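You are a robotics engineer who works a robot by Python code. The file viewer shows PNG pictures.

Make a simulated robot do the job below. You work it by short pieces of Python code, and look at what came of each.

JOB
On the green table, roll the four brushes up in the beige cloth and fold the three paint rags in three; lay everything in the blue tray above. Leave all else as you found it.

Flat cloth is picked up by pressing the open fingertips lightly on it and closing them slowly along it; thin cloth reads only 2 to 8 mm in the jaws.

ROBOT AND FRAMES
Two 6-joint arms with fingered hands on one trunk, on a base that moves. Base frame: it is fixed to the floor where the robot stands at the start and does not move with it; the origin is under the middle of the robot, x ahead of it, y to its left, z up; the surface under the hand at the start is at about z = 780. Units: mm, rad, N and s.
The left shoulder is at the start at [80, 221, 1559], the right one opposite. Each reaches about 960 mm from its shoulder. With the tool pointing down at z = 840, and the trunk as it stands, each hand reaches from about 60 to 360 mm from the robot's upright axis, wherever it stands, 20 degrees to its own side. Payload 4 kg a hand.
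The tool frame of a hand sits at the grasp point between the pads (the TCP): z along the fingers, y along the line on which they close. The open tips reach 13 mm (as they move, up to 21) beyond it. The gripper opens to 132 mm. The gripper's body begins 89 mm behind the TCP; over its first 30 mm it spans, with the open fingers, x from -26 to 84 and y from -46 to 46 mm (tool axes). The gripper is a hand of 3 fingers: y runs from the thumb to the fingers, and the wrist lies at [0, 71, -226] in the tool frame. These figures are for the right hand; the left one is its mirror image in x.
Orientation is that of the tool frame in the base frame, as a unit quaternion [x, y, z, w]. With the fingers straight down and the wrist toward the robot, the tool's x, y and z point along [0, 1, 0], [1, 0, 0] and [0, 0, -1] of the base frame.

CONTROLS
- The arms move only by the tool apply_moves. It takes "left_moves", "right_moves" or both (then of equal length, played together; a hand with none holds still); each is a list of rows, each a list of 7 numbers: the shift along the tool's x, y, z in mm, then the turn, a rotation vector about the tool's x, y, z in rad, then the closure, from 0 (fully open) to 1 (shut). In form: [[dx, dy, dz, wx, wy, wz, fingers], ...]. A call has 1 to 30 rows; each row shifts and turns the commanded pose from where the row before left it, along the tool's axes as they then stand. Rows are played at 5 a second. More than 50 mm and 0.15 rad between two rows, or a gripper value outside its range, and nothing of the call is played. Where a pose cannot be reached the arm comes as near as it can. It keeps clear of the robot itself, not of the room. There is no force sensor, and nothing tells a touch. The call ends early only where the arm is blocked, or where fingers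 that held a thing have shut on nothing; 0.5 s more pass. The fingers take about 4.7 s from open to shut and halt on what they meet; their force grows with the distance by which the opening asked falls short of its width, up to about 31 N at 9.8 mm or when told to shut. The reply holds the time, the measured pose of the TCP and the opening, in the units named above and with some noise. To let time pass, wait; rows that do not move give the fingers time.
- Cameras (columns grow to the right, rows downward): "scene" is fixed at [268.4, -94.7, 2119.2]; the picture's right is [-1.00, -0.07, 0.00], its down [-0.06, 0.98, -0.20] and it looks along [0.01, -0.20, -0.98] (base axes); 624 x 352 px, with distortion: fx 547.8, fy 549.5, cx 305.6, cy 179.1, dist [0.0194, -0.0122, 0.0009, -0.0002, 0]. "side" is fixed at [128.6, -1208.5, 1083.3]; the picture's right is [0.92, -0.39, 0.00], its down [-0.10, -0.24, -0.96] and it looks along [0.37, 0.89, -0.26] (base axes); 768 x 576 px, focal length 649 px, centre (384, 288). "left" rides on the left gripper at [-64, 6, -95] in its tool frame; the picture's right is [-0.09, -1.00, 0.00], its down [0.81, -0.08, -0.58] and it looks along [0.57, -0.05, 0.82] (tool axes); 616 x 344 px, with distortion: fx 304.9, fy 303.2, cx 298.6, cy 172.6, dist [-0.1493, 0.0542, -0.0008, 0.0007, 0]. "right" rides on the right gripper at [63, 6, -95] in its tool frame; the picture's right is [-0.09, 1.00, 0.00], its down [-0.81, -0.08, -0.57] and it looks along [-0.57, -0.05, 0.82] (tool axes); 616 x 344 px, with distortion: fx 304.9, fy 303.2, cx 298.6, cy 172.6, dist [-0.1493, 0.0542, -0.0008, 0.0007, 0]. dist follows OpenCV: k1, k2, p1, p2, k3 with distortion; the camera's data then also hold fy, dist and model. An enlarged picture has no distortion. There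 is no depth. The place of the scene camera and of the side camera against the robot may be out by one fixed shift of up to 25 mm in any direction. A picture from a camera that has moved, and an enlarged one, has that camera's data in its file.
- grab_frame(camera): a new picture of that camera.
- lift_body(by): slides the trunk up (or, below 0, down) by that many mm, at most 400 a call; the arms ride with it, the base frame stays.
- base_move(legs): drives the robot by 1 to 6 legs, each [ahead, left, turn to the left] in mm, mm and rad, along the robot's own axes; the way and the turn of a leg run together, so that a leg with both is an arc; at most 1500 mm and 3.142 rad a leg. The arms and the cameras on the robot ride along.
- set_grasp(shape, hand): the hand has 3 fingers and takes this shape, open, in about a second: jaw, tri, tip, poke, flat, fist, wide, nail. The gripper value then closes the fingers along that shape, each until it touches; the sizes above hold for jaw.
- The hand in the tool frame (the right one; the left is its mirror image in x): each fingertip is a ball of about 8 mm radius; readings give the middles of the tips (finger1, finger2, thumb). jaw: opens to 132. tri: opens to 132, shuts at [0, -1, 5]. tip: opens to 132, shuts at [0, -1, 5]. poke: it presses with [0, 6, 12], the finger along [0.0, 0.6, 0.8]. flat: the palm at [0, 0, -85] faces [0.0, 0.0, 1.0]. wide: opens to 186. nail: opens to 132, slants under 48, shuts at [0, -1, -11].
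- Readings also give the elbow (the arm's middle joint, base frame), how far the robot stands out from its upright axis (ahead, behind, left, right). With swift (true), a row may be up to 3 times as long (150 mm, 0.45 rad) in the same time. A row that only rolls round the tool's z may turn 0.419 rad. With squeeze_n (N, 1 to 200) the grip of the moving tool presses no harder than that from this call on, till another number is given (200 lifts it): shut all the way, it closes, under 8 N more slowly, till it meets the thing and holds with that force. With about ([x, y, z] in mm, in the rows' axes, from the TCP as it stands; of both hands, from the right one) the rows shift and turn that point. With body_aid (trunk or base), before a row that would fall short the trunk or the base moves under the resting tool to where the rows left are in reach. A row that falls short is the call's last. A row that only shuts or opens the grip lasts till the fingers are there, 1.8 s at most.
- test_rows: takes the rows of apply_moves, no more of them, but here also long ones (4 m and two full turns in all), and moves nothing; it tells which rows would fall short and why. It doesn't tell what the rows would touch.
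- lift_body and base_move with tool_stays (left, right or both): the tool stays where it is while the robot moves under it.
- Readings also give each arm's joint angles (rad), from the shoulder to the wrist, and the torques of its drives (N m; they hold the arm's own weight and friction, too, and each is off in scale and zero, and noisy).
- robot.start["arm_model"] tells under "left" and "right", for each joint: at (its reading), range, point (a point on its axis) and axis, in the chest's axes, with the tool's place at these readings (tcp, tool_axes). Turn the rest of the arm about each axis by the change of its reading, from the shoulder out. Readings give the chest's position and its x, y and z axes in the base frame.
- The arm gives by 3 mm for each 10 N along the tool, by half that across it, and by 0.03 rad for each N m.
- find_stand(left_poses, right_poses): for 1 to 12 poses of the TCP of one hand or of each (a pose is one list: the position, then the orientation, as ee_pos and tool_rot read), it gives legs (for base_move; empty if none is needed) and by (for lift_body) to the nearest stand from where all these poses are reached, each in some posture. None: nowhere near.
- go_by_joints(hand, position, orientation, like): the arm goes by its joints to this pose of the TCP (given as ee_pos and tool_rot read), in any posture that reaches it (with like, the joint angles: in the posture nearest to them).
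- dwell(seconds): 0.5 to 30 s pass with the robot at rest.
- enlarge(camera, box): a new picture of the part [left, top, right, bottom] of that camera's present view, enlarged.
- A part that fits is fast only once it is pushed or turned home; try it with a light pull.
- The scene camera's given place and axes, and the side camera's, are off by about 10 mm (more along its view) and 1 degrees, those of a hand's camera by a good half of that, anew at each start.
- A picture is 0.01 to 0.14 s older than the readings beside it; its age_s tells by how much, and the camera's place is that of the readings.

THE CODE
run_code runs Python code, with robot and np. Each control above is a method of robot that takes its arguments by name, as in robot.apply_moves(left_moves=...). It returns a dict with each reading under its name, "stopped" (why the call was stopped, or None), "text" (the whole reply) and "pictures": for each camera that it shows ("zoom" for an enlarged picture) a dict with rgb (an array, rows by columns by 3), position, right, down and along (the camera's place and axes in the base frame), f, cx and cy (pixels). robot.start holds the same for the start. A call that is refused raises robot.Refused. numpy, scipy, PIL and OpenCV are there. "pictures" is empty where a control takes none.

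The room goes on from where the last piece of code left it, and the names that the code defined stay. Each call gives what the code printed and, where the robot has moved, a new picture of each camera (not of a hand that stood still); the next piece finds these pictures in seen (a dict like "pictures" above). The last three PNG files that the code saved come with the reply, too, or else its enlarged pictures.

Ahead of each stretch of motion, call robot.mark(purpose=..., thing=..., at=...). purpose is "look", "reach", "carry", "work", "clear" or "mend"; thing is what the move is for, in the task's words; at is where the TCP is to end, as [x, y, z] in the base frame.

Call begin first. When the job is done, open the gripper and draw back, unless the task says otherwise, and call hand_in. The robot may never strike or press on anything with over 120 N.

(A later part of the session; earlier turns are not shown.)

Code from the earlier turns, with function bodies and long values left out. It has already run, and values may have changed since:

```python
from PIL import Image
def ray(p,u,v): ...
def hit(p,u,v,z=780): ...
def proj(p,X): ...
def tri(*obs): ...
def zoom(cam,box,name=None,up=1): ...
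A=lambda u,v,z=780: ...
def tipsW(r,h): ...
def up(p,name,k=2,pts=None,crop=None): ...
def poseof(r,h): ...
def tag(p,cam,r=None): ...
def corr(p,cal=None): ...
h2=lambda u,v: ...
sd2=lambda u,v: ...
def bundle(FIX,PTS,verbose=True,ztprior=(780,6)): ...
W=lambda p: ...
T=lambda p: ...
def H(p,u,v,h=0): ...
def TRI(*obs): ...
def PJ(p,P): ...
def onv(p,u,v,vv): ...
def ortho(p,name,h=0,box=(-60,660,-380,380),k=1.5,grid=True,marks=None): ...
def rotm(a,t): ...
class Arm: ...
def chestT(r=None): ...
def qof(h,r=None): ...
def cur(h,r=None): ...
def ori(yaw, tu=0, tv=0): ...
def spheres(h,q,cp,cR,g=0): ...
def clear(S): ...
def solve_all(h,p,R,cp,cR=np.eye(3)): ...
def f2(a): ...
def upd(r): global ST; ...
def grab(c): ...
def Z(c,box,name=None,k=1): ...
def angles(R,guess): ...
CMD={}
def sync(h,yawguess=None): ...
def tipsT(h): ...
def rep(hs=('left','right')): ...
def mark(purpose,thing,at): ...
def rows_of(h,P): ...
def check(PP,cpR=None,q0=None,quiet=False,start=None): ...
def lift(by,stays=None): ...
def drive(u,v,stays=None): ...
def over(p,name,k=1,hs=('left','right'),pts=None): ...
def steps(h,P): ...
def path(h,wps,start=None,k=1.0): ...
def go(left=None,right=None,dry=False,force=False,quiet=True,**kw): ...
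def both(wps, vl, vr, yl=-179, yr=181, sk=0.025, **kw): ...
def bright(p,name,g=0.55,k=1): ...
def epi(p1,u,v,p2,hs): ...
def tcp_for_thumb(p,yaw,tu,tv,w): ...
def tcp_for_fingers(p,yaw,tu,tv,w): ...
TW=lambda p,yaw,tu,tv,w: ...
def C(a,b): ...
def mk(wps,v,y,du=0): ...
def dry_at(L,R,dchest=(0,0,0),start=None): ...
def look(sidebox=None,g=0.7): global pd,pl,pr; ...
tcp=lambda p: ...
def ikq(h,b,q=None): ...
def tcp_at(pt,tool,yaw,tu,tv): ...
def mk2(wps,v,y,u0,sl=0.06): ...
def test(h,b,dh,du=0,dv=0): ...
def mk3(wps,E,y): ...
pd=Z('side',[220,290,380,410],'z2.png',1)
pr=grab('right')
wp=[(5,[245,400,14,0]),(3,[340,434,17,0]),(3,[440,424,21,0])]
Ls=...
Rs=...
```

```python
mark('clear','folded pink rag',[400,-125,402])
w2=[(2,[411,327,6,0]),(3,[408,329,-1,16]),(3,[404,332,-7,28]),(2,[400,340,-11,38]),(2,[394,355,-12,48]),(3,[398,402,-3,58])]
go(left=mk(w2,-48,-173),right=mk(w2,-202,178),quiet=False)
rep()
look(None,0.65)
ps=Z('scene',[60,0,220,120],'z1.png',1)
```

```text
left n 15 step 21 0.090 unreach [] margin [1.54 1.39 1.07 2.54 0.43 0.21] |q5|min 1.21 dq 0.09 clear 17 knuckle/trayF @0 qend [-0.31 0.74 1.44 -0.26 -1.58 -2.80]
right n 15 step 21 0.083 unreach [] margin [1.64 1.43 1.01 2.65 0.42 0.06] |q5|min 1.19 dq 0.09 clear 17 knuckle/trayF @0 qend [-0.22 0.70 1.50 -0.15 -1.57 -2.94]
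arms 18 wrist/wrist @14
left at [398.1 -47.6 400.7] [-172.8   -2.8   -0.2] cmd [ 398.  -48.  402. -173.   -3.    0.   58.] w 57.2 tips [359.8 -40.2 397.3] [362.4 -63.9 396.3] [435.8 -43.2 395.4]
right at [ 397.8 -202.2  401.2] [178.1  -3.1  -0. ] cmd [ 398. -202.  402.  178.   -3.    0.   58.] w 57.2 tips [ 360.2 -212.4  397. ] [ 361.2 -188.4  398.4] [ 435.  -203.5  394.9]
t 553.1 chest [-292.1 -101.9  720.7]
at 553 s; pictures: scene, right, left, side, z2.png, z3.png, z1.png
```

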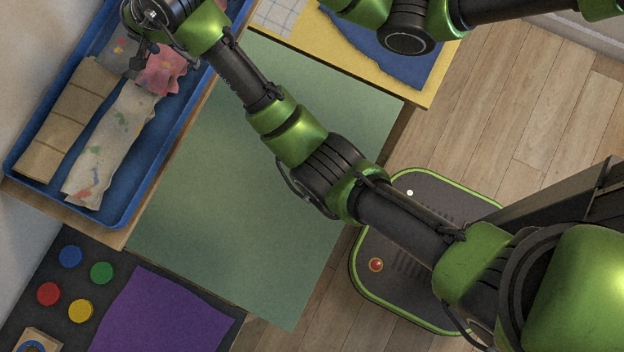

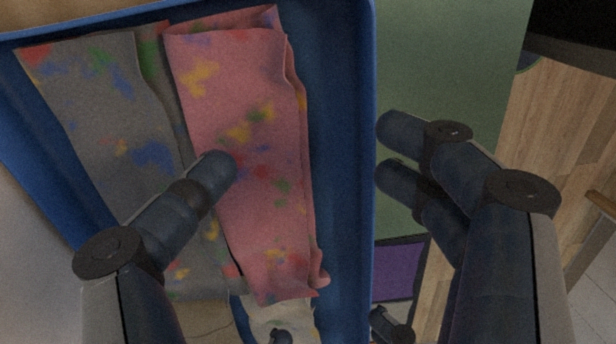

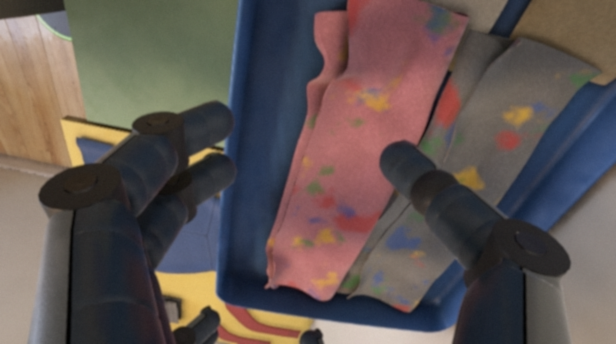

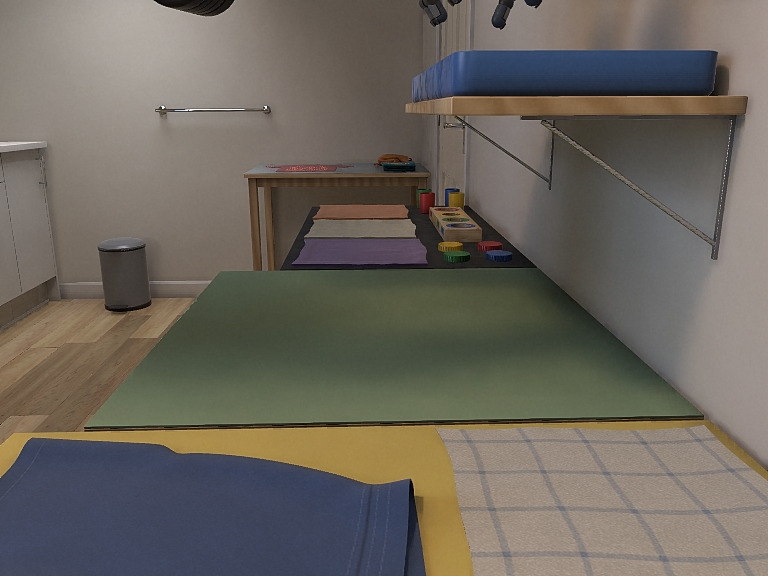

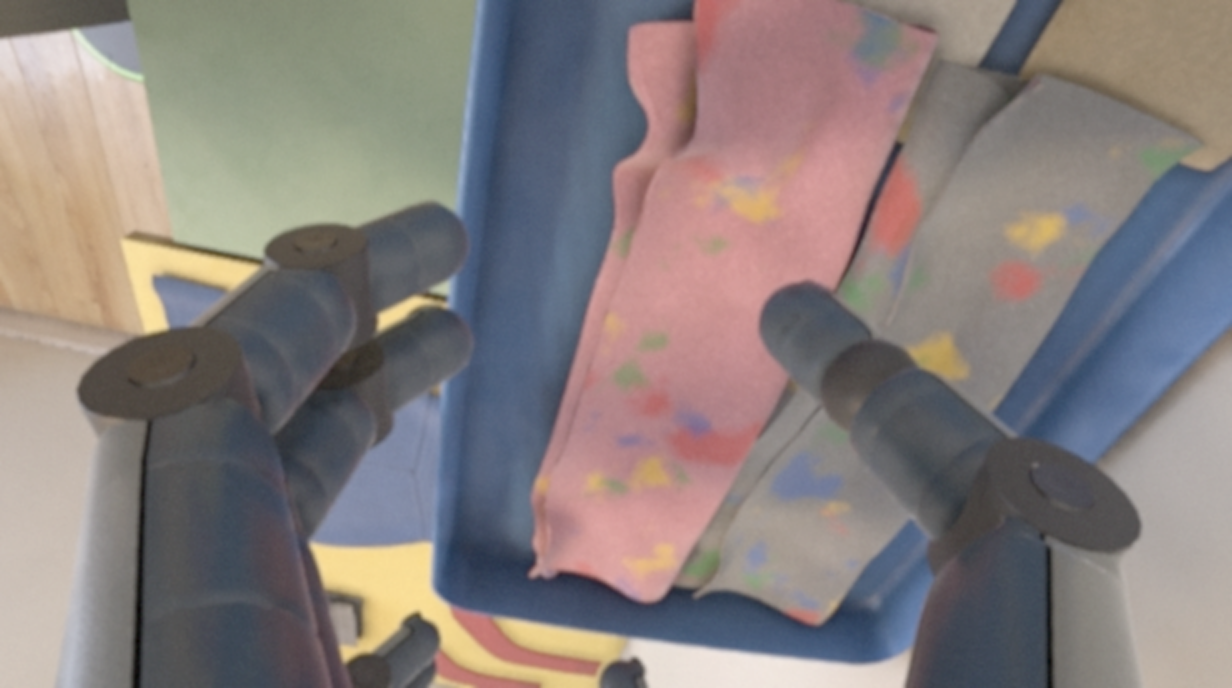

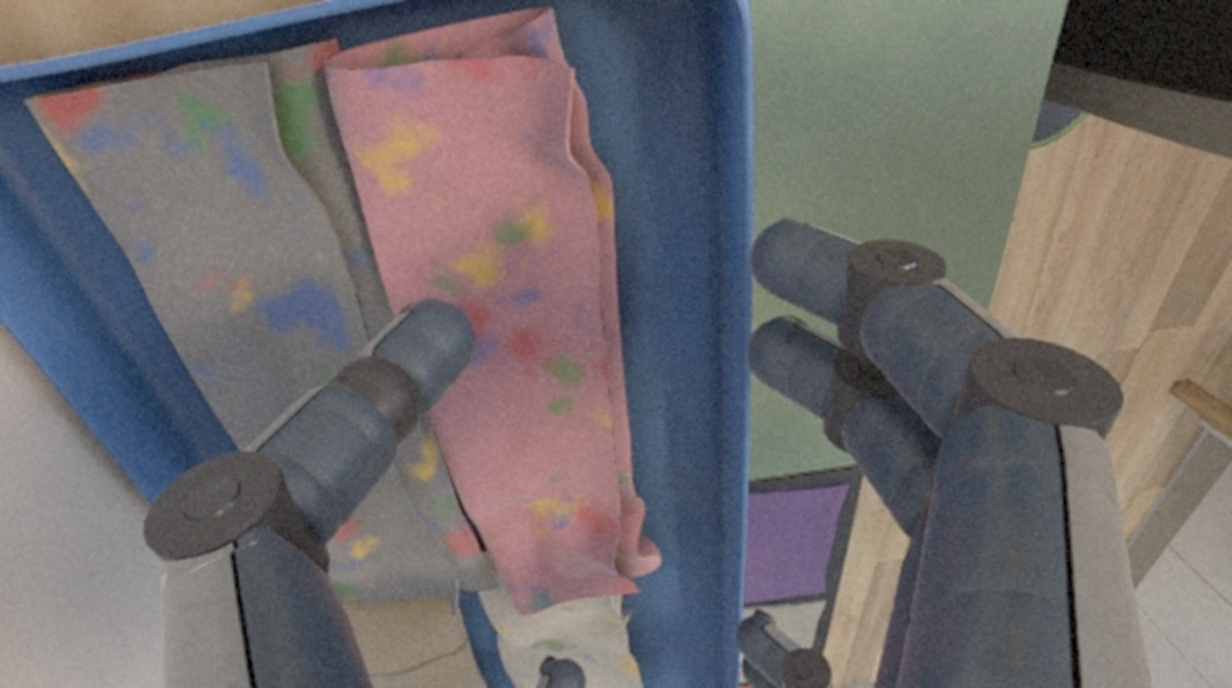

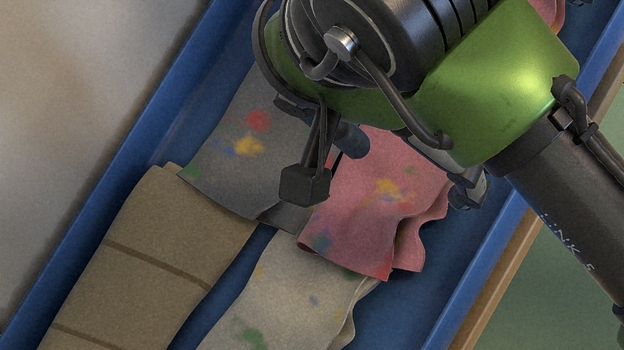

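```python
mark('clear','hands clear of the tray',[210,-125,400])
go(left=[(9,[210,-10,400,-174,8,0,132])],right=[(9,[210,-235,400,176,8,0,132])],quiet=False)
r=upd(robot.dwell(seconds=2.0))
rep()
pt=Z('scene',[0,0,290,240],'z1.png',2)
ortho(grab('scene'),'z2.png',h=315,box=(320,620,-320,320),k=1.6)
pz=Z('right',[0,0,330,344]);bright(pz,'z3.png',0.7,2)
```

```text
left n 9 step 32 0.032 unreach [] margin [1.47 1.37 0.28 2.50 0.29 0.17] |q5|min 1.59 dq 0.14 clear 100 knuckle/trayF @3 qend [-0.40 0.22 2.28 -0.36 -1.72 -2.83]
right n 9 step 32 0.032 unreach [] margin [1.59 1.34 0.24 2.62 0.31 0.06] |q5|min 1.59 dq 0.14 clear 100 knuckle/trayF @3 qend [-0.28 0.18 2.33 -0.25 -1.70 -2.93]
arms 20 wrist/wrist @0
left at [210.3  -9.7 397.6] [-173.7    7.9    0. ] cmd [ 210.  -10.  400. -174.    8.    0.  132.] w 132.0 tips [137.1  -6.3 382.7] [139.7 -30.  381.9] [284.5  -1.4 403.3]
right at [ 210.6 -236.1  398.2] [176.4   8.    0.1] cmd [ 210. -235.  400.  176.    8.    0.  132.] w 132.0 tips [ 137.2 -244.3  382. ] [ 138.3 -220.1  382.9] [ 285.8 -240.9  404.6]
t 557.7 chest [-294.2 -101.8  720.7]
at 558 s; pictures: scene, right, left, side, z1.png, z2.png, z3.png
```

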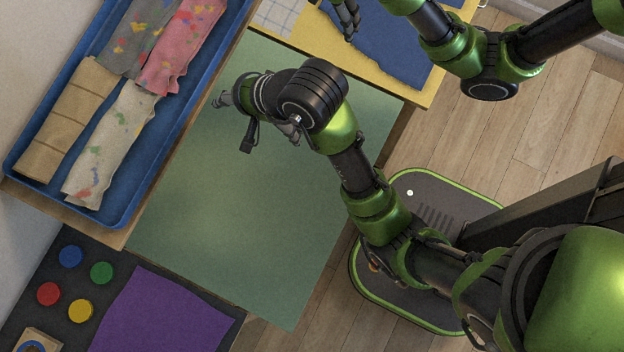

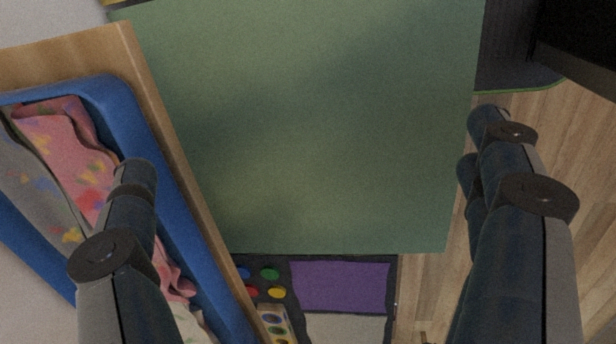

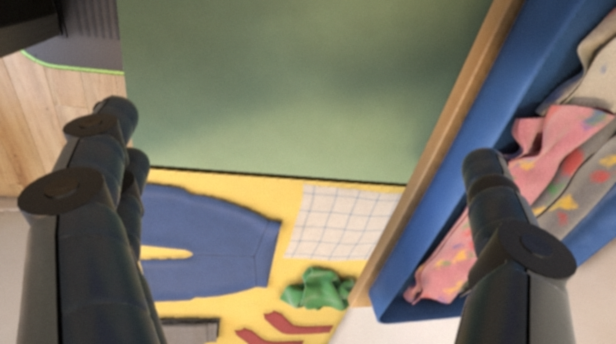

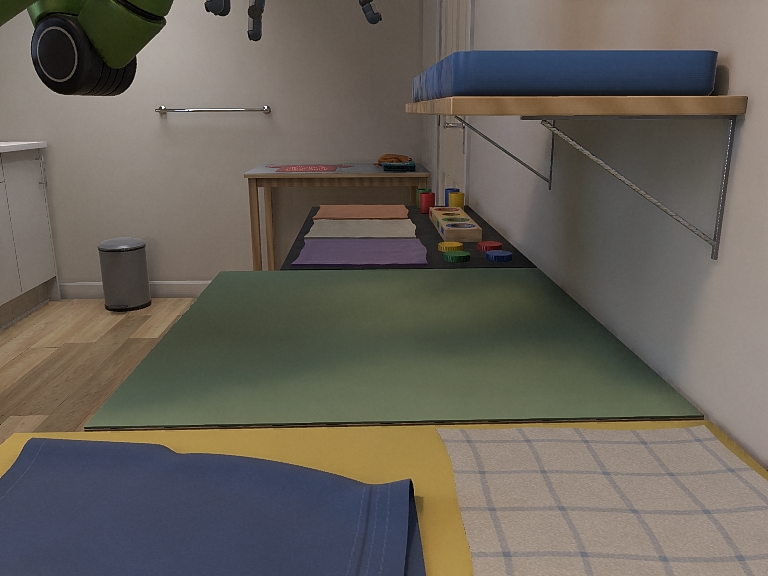

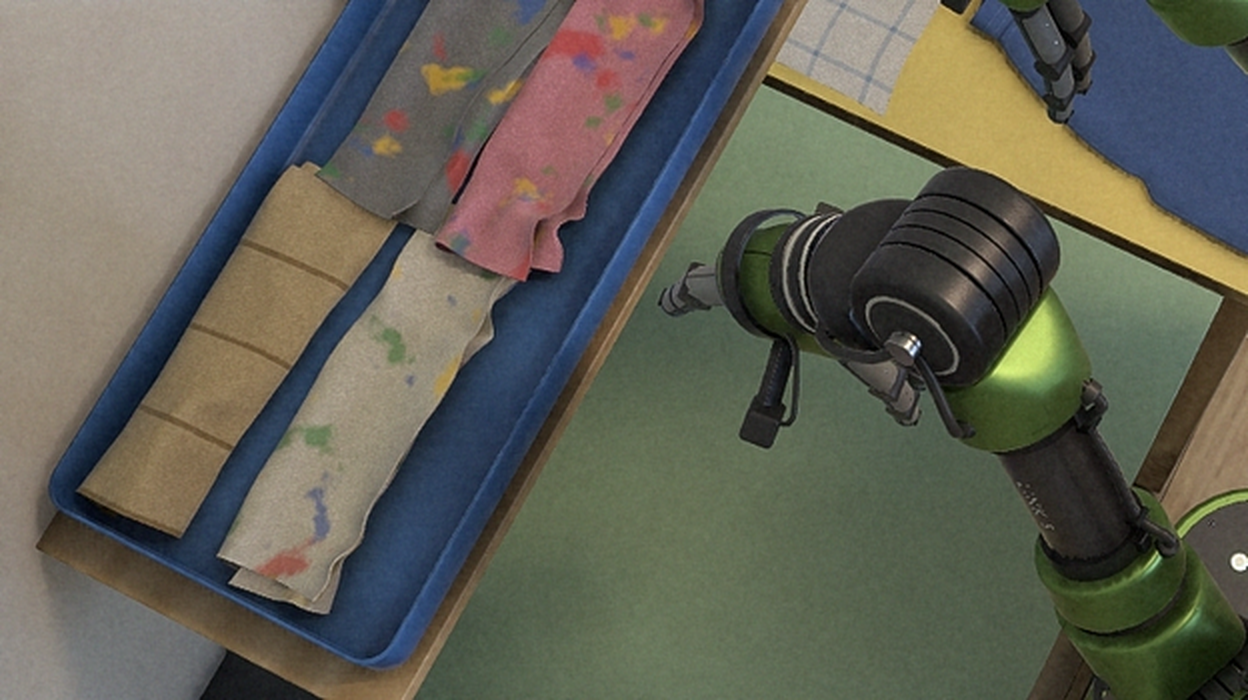

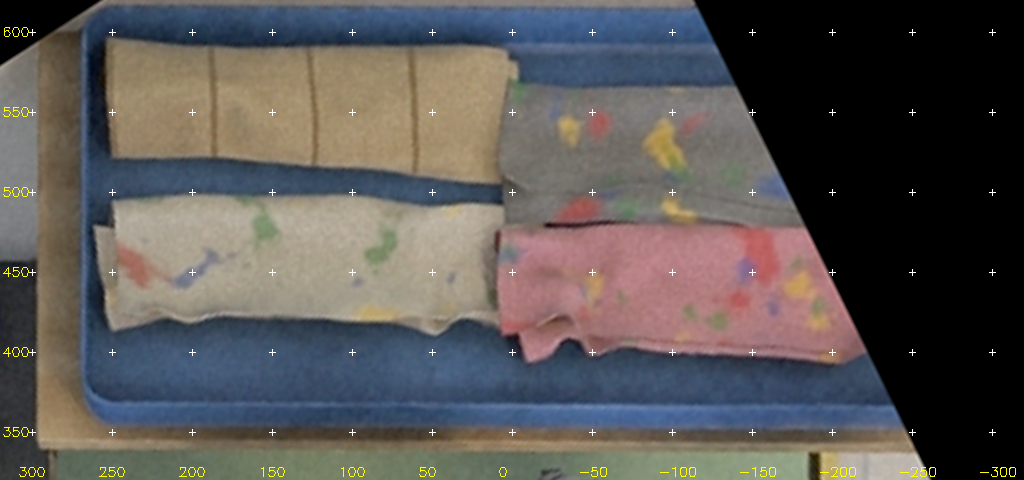

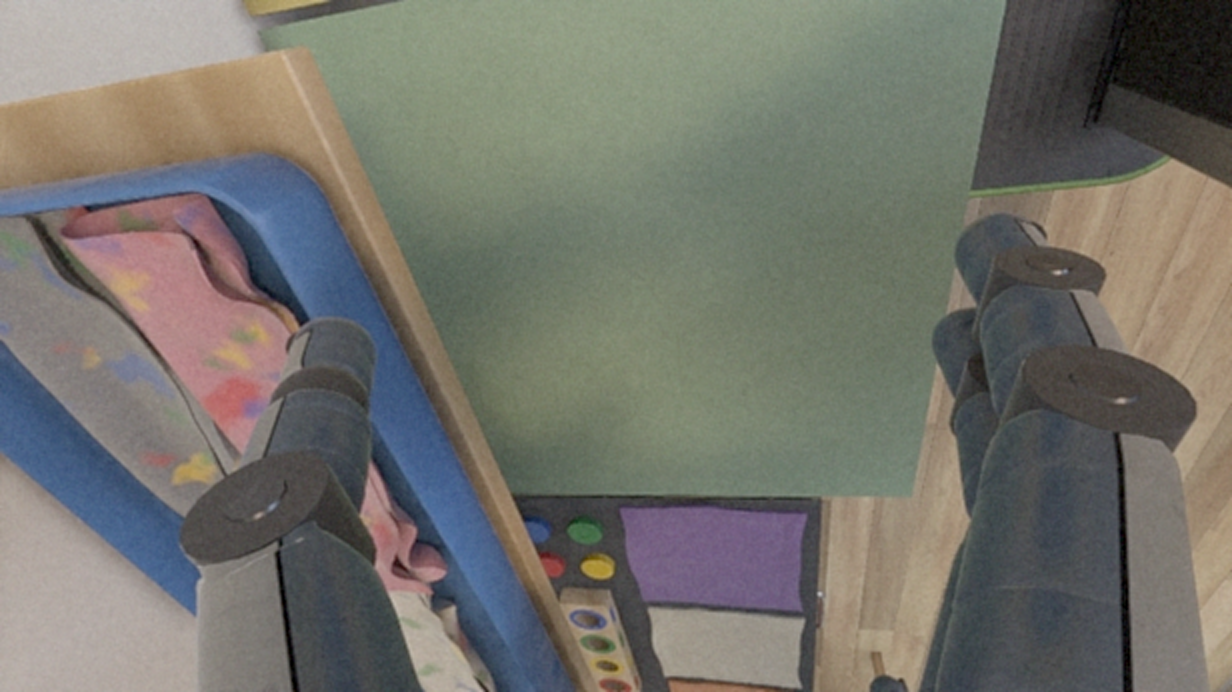

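```python
s0=robot.start['pictures']
a=s0['scene']['rgb'];b=grab('scene')['rgb']
Image.fromarray(np.vstack([a,b])).resize((936,1056)).save('z1.png')
a=s0['side']['rgb'];b=grab('side')['rgb']
Image.fromarray(np.hstack([a,b])).save('z2.png')
```

```text
at 558 s; pictures: z1.png, z2.png
```

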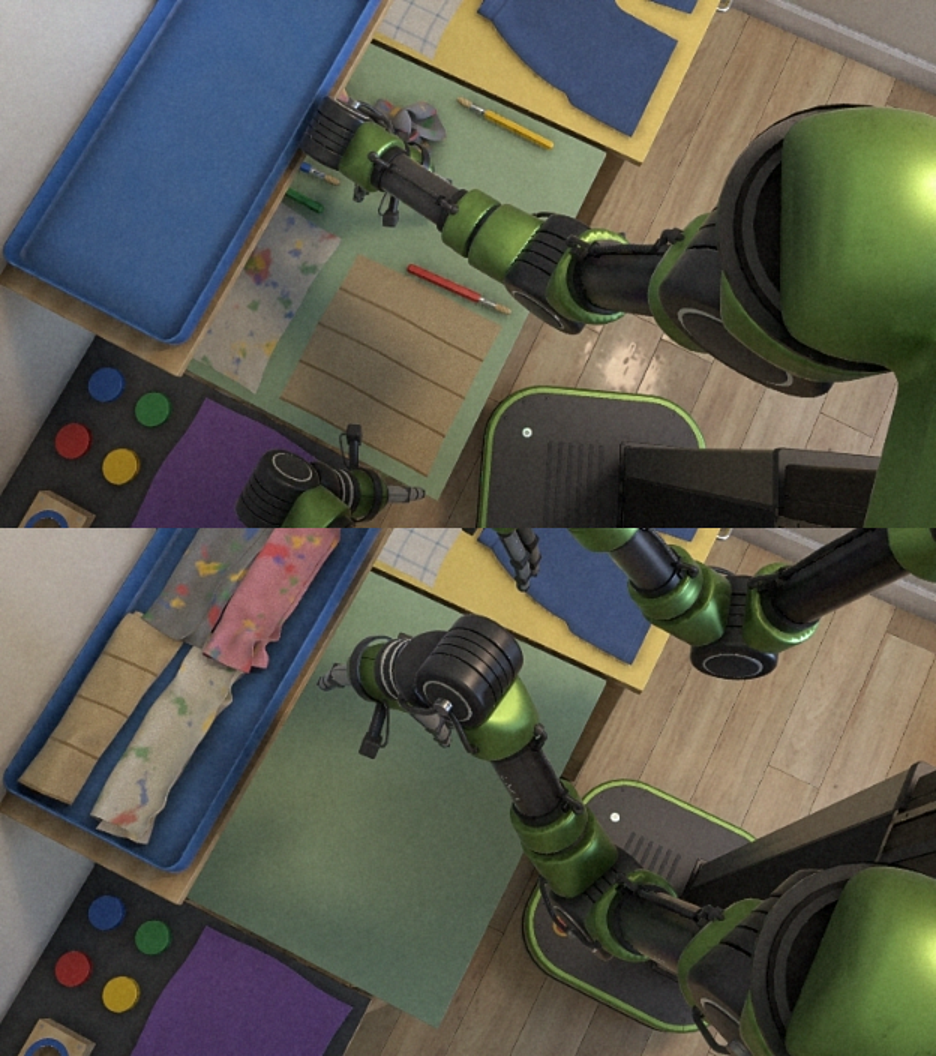

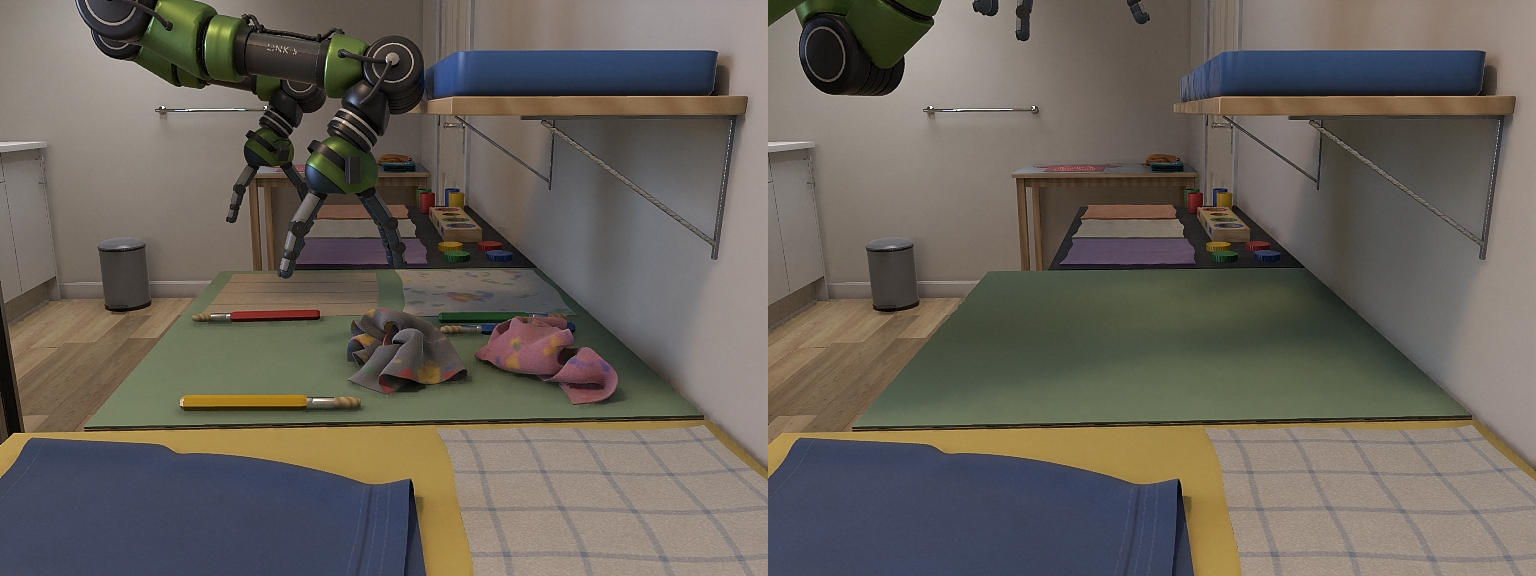

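Request:
hand_in()

```text
Handed in.
```

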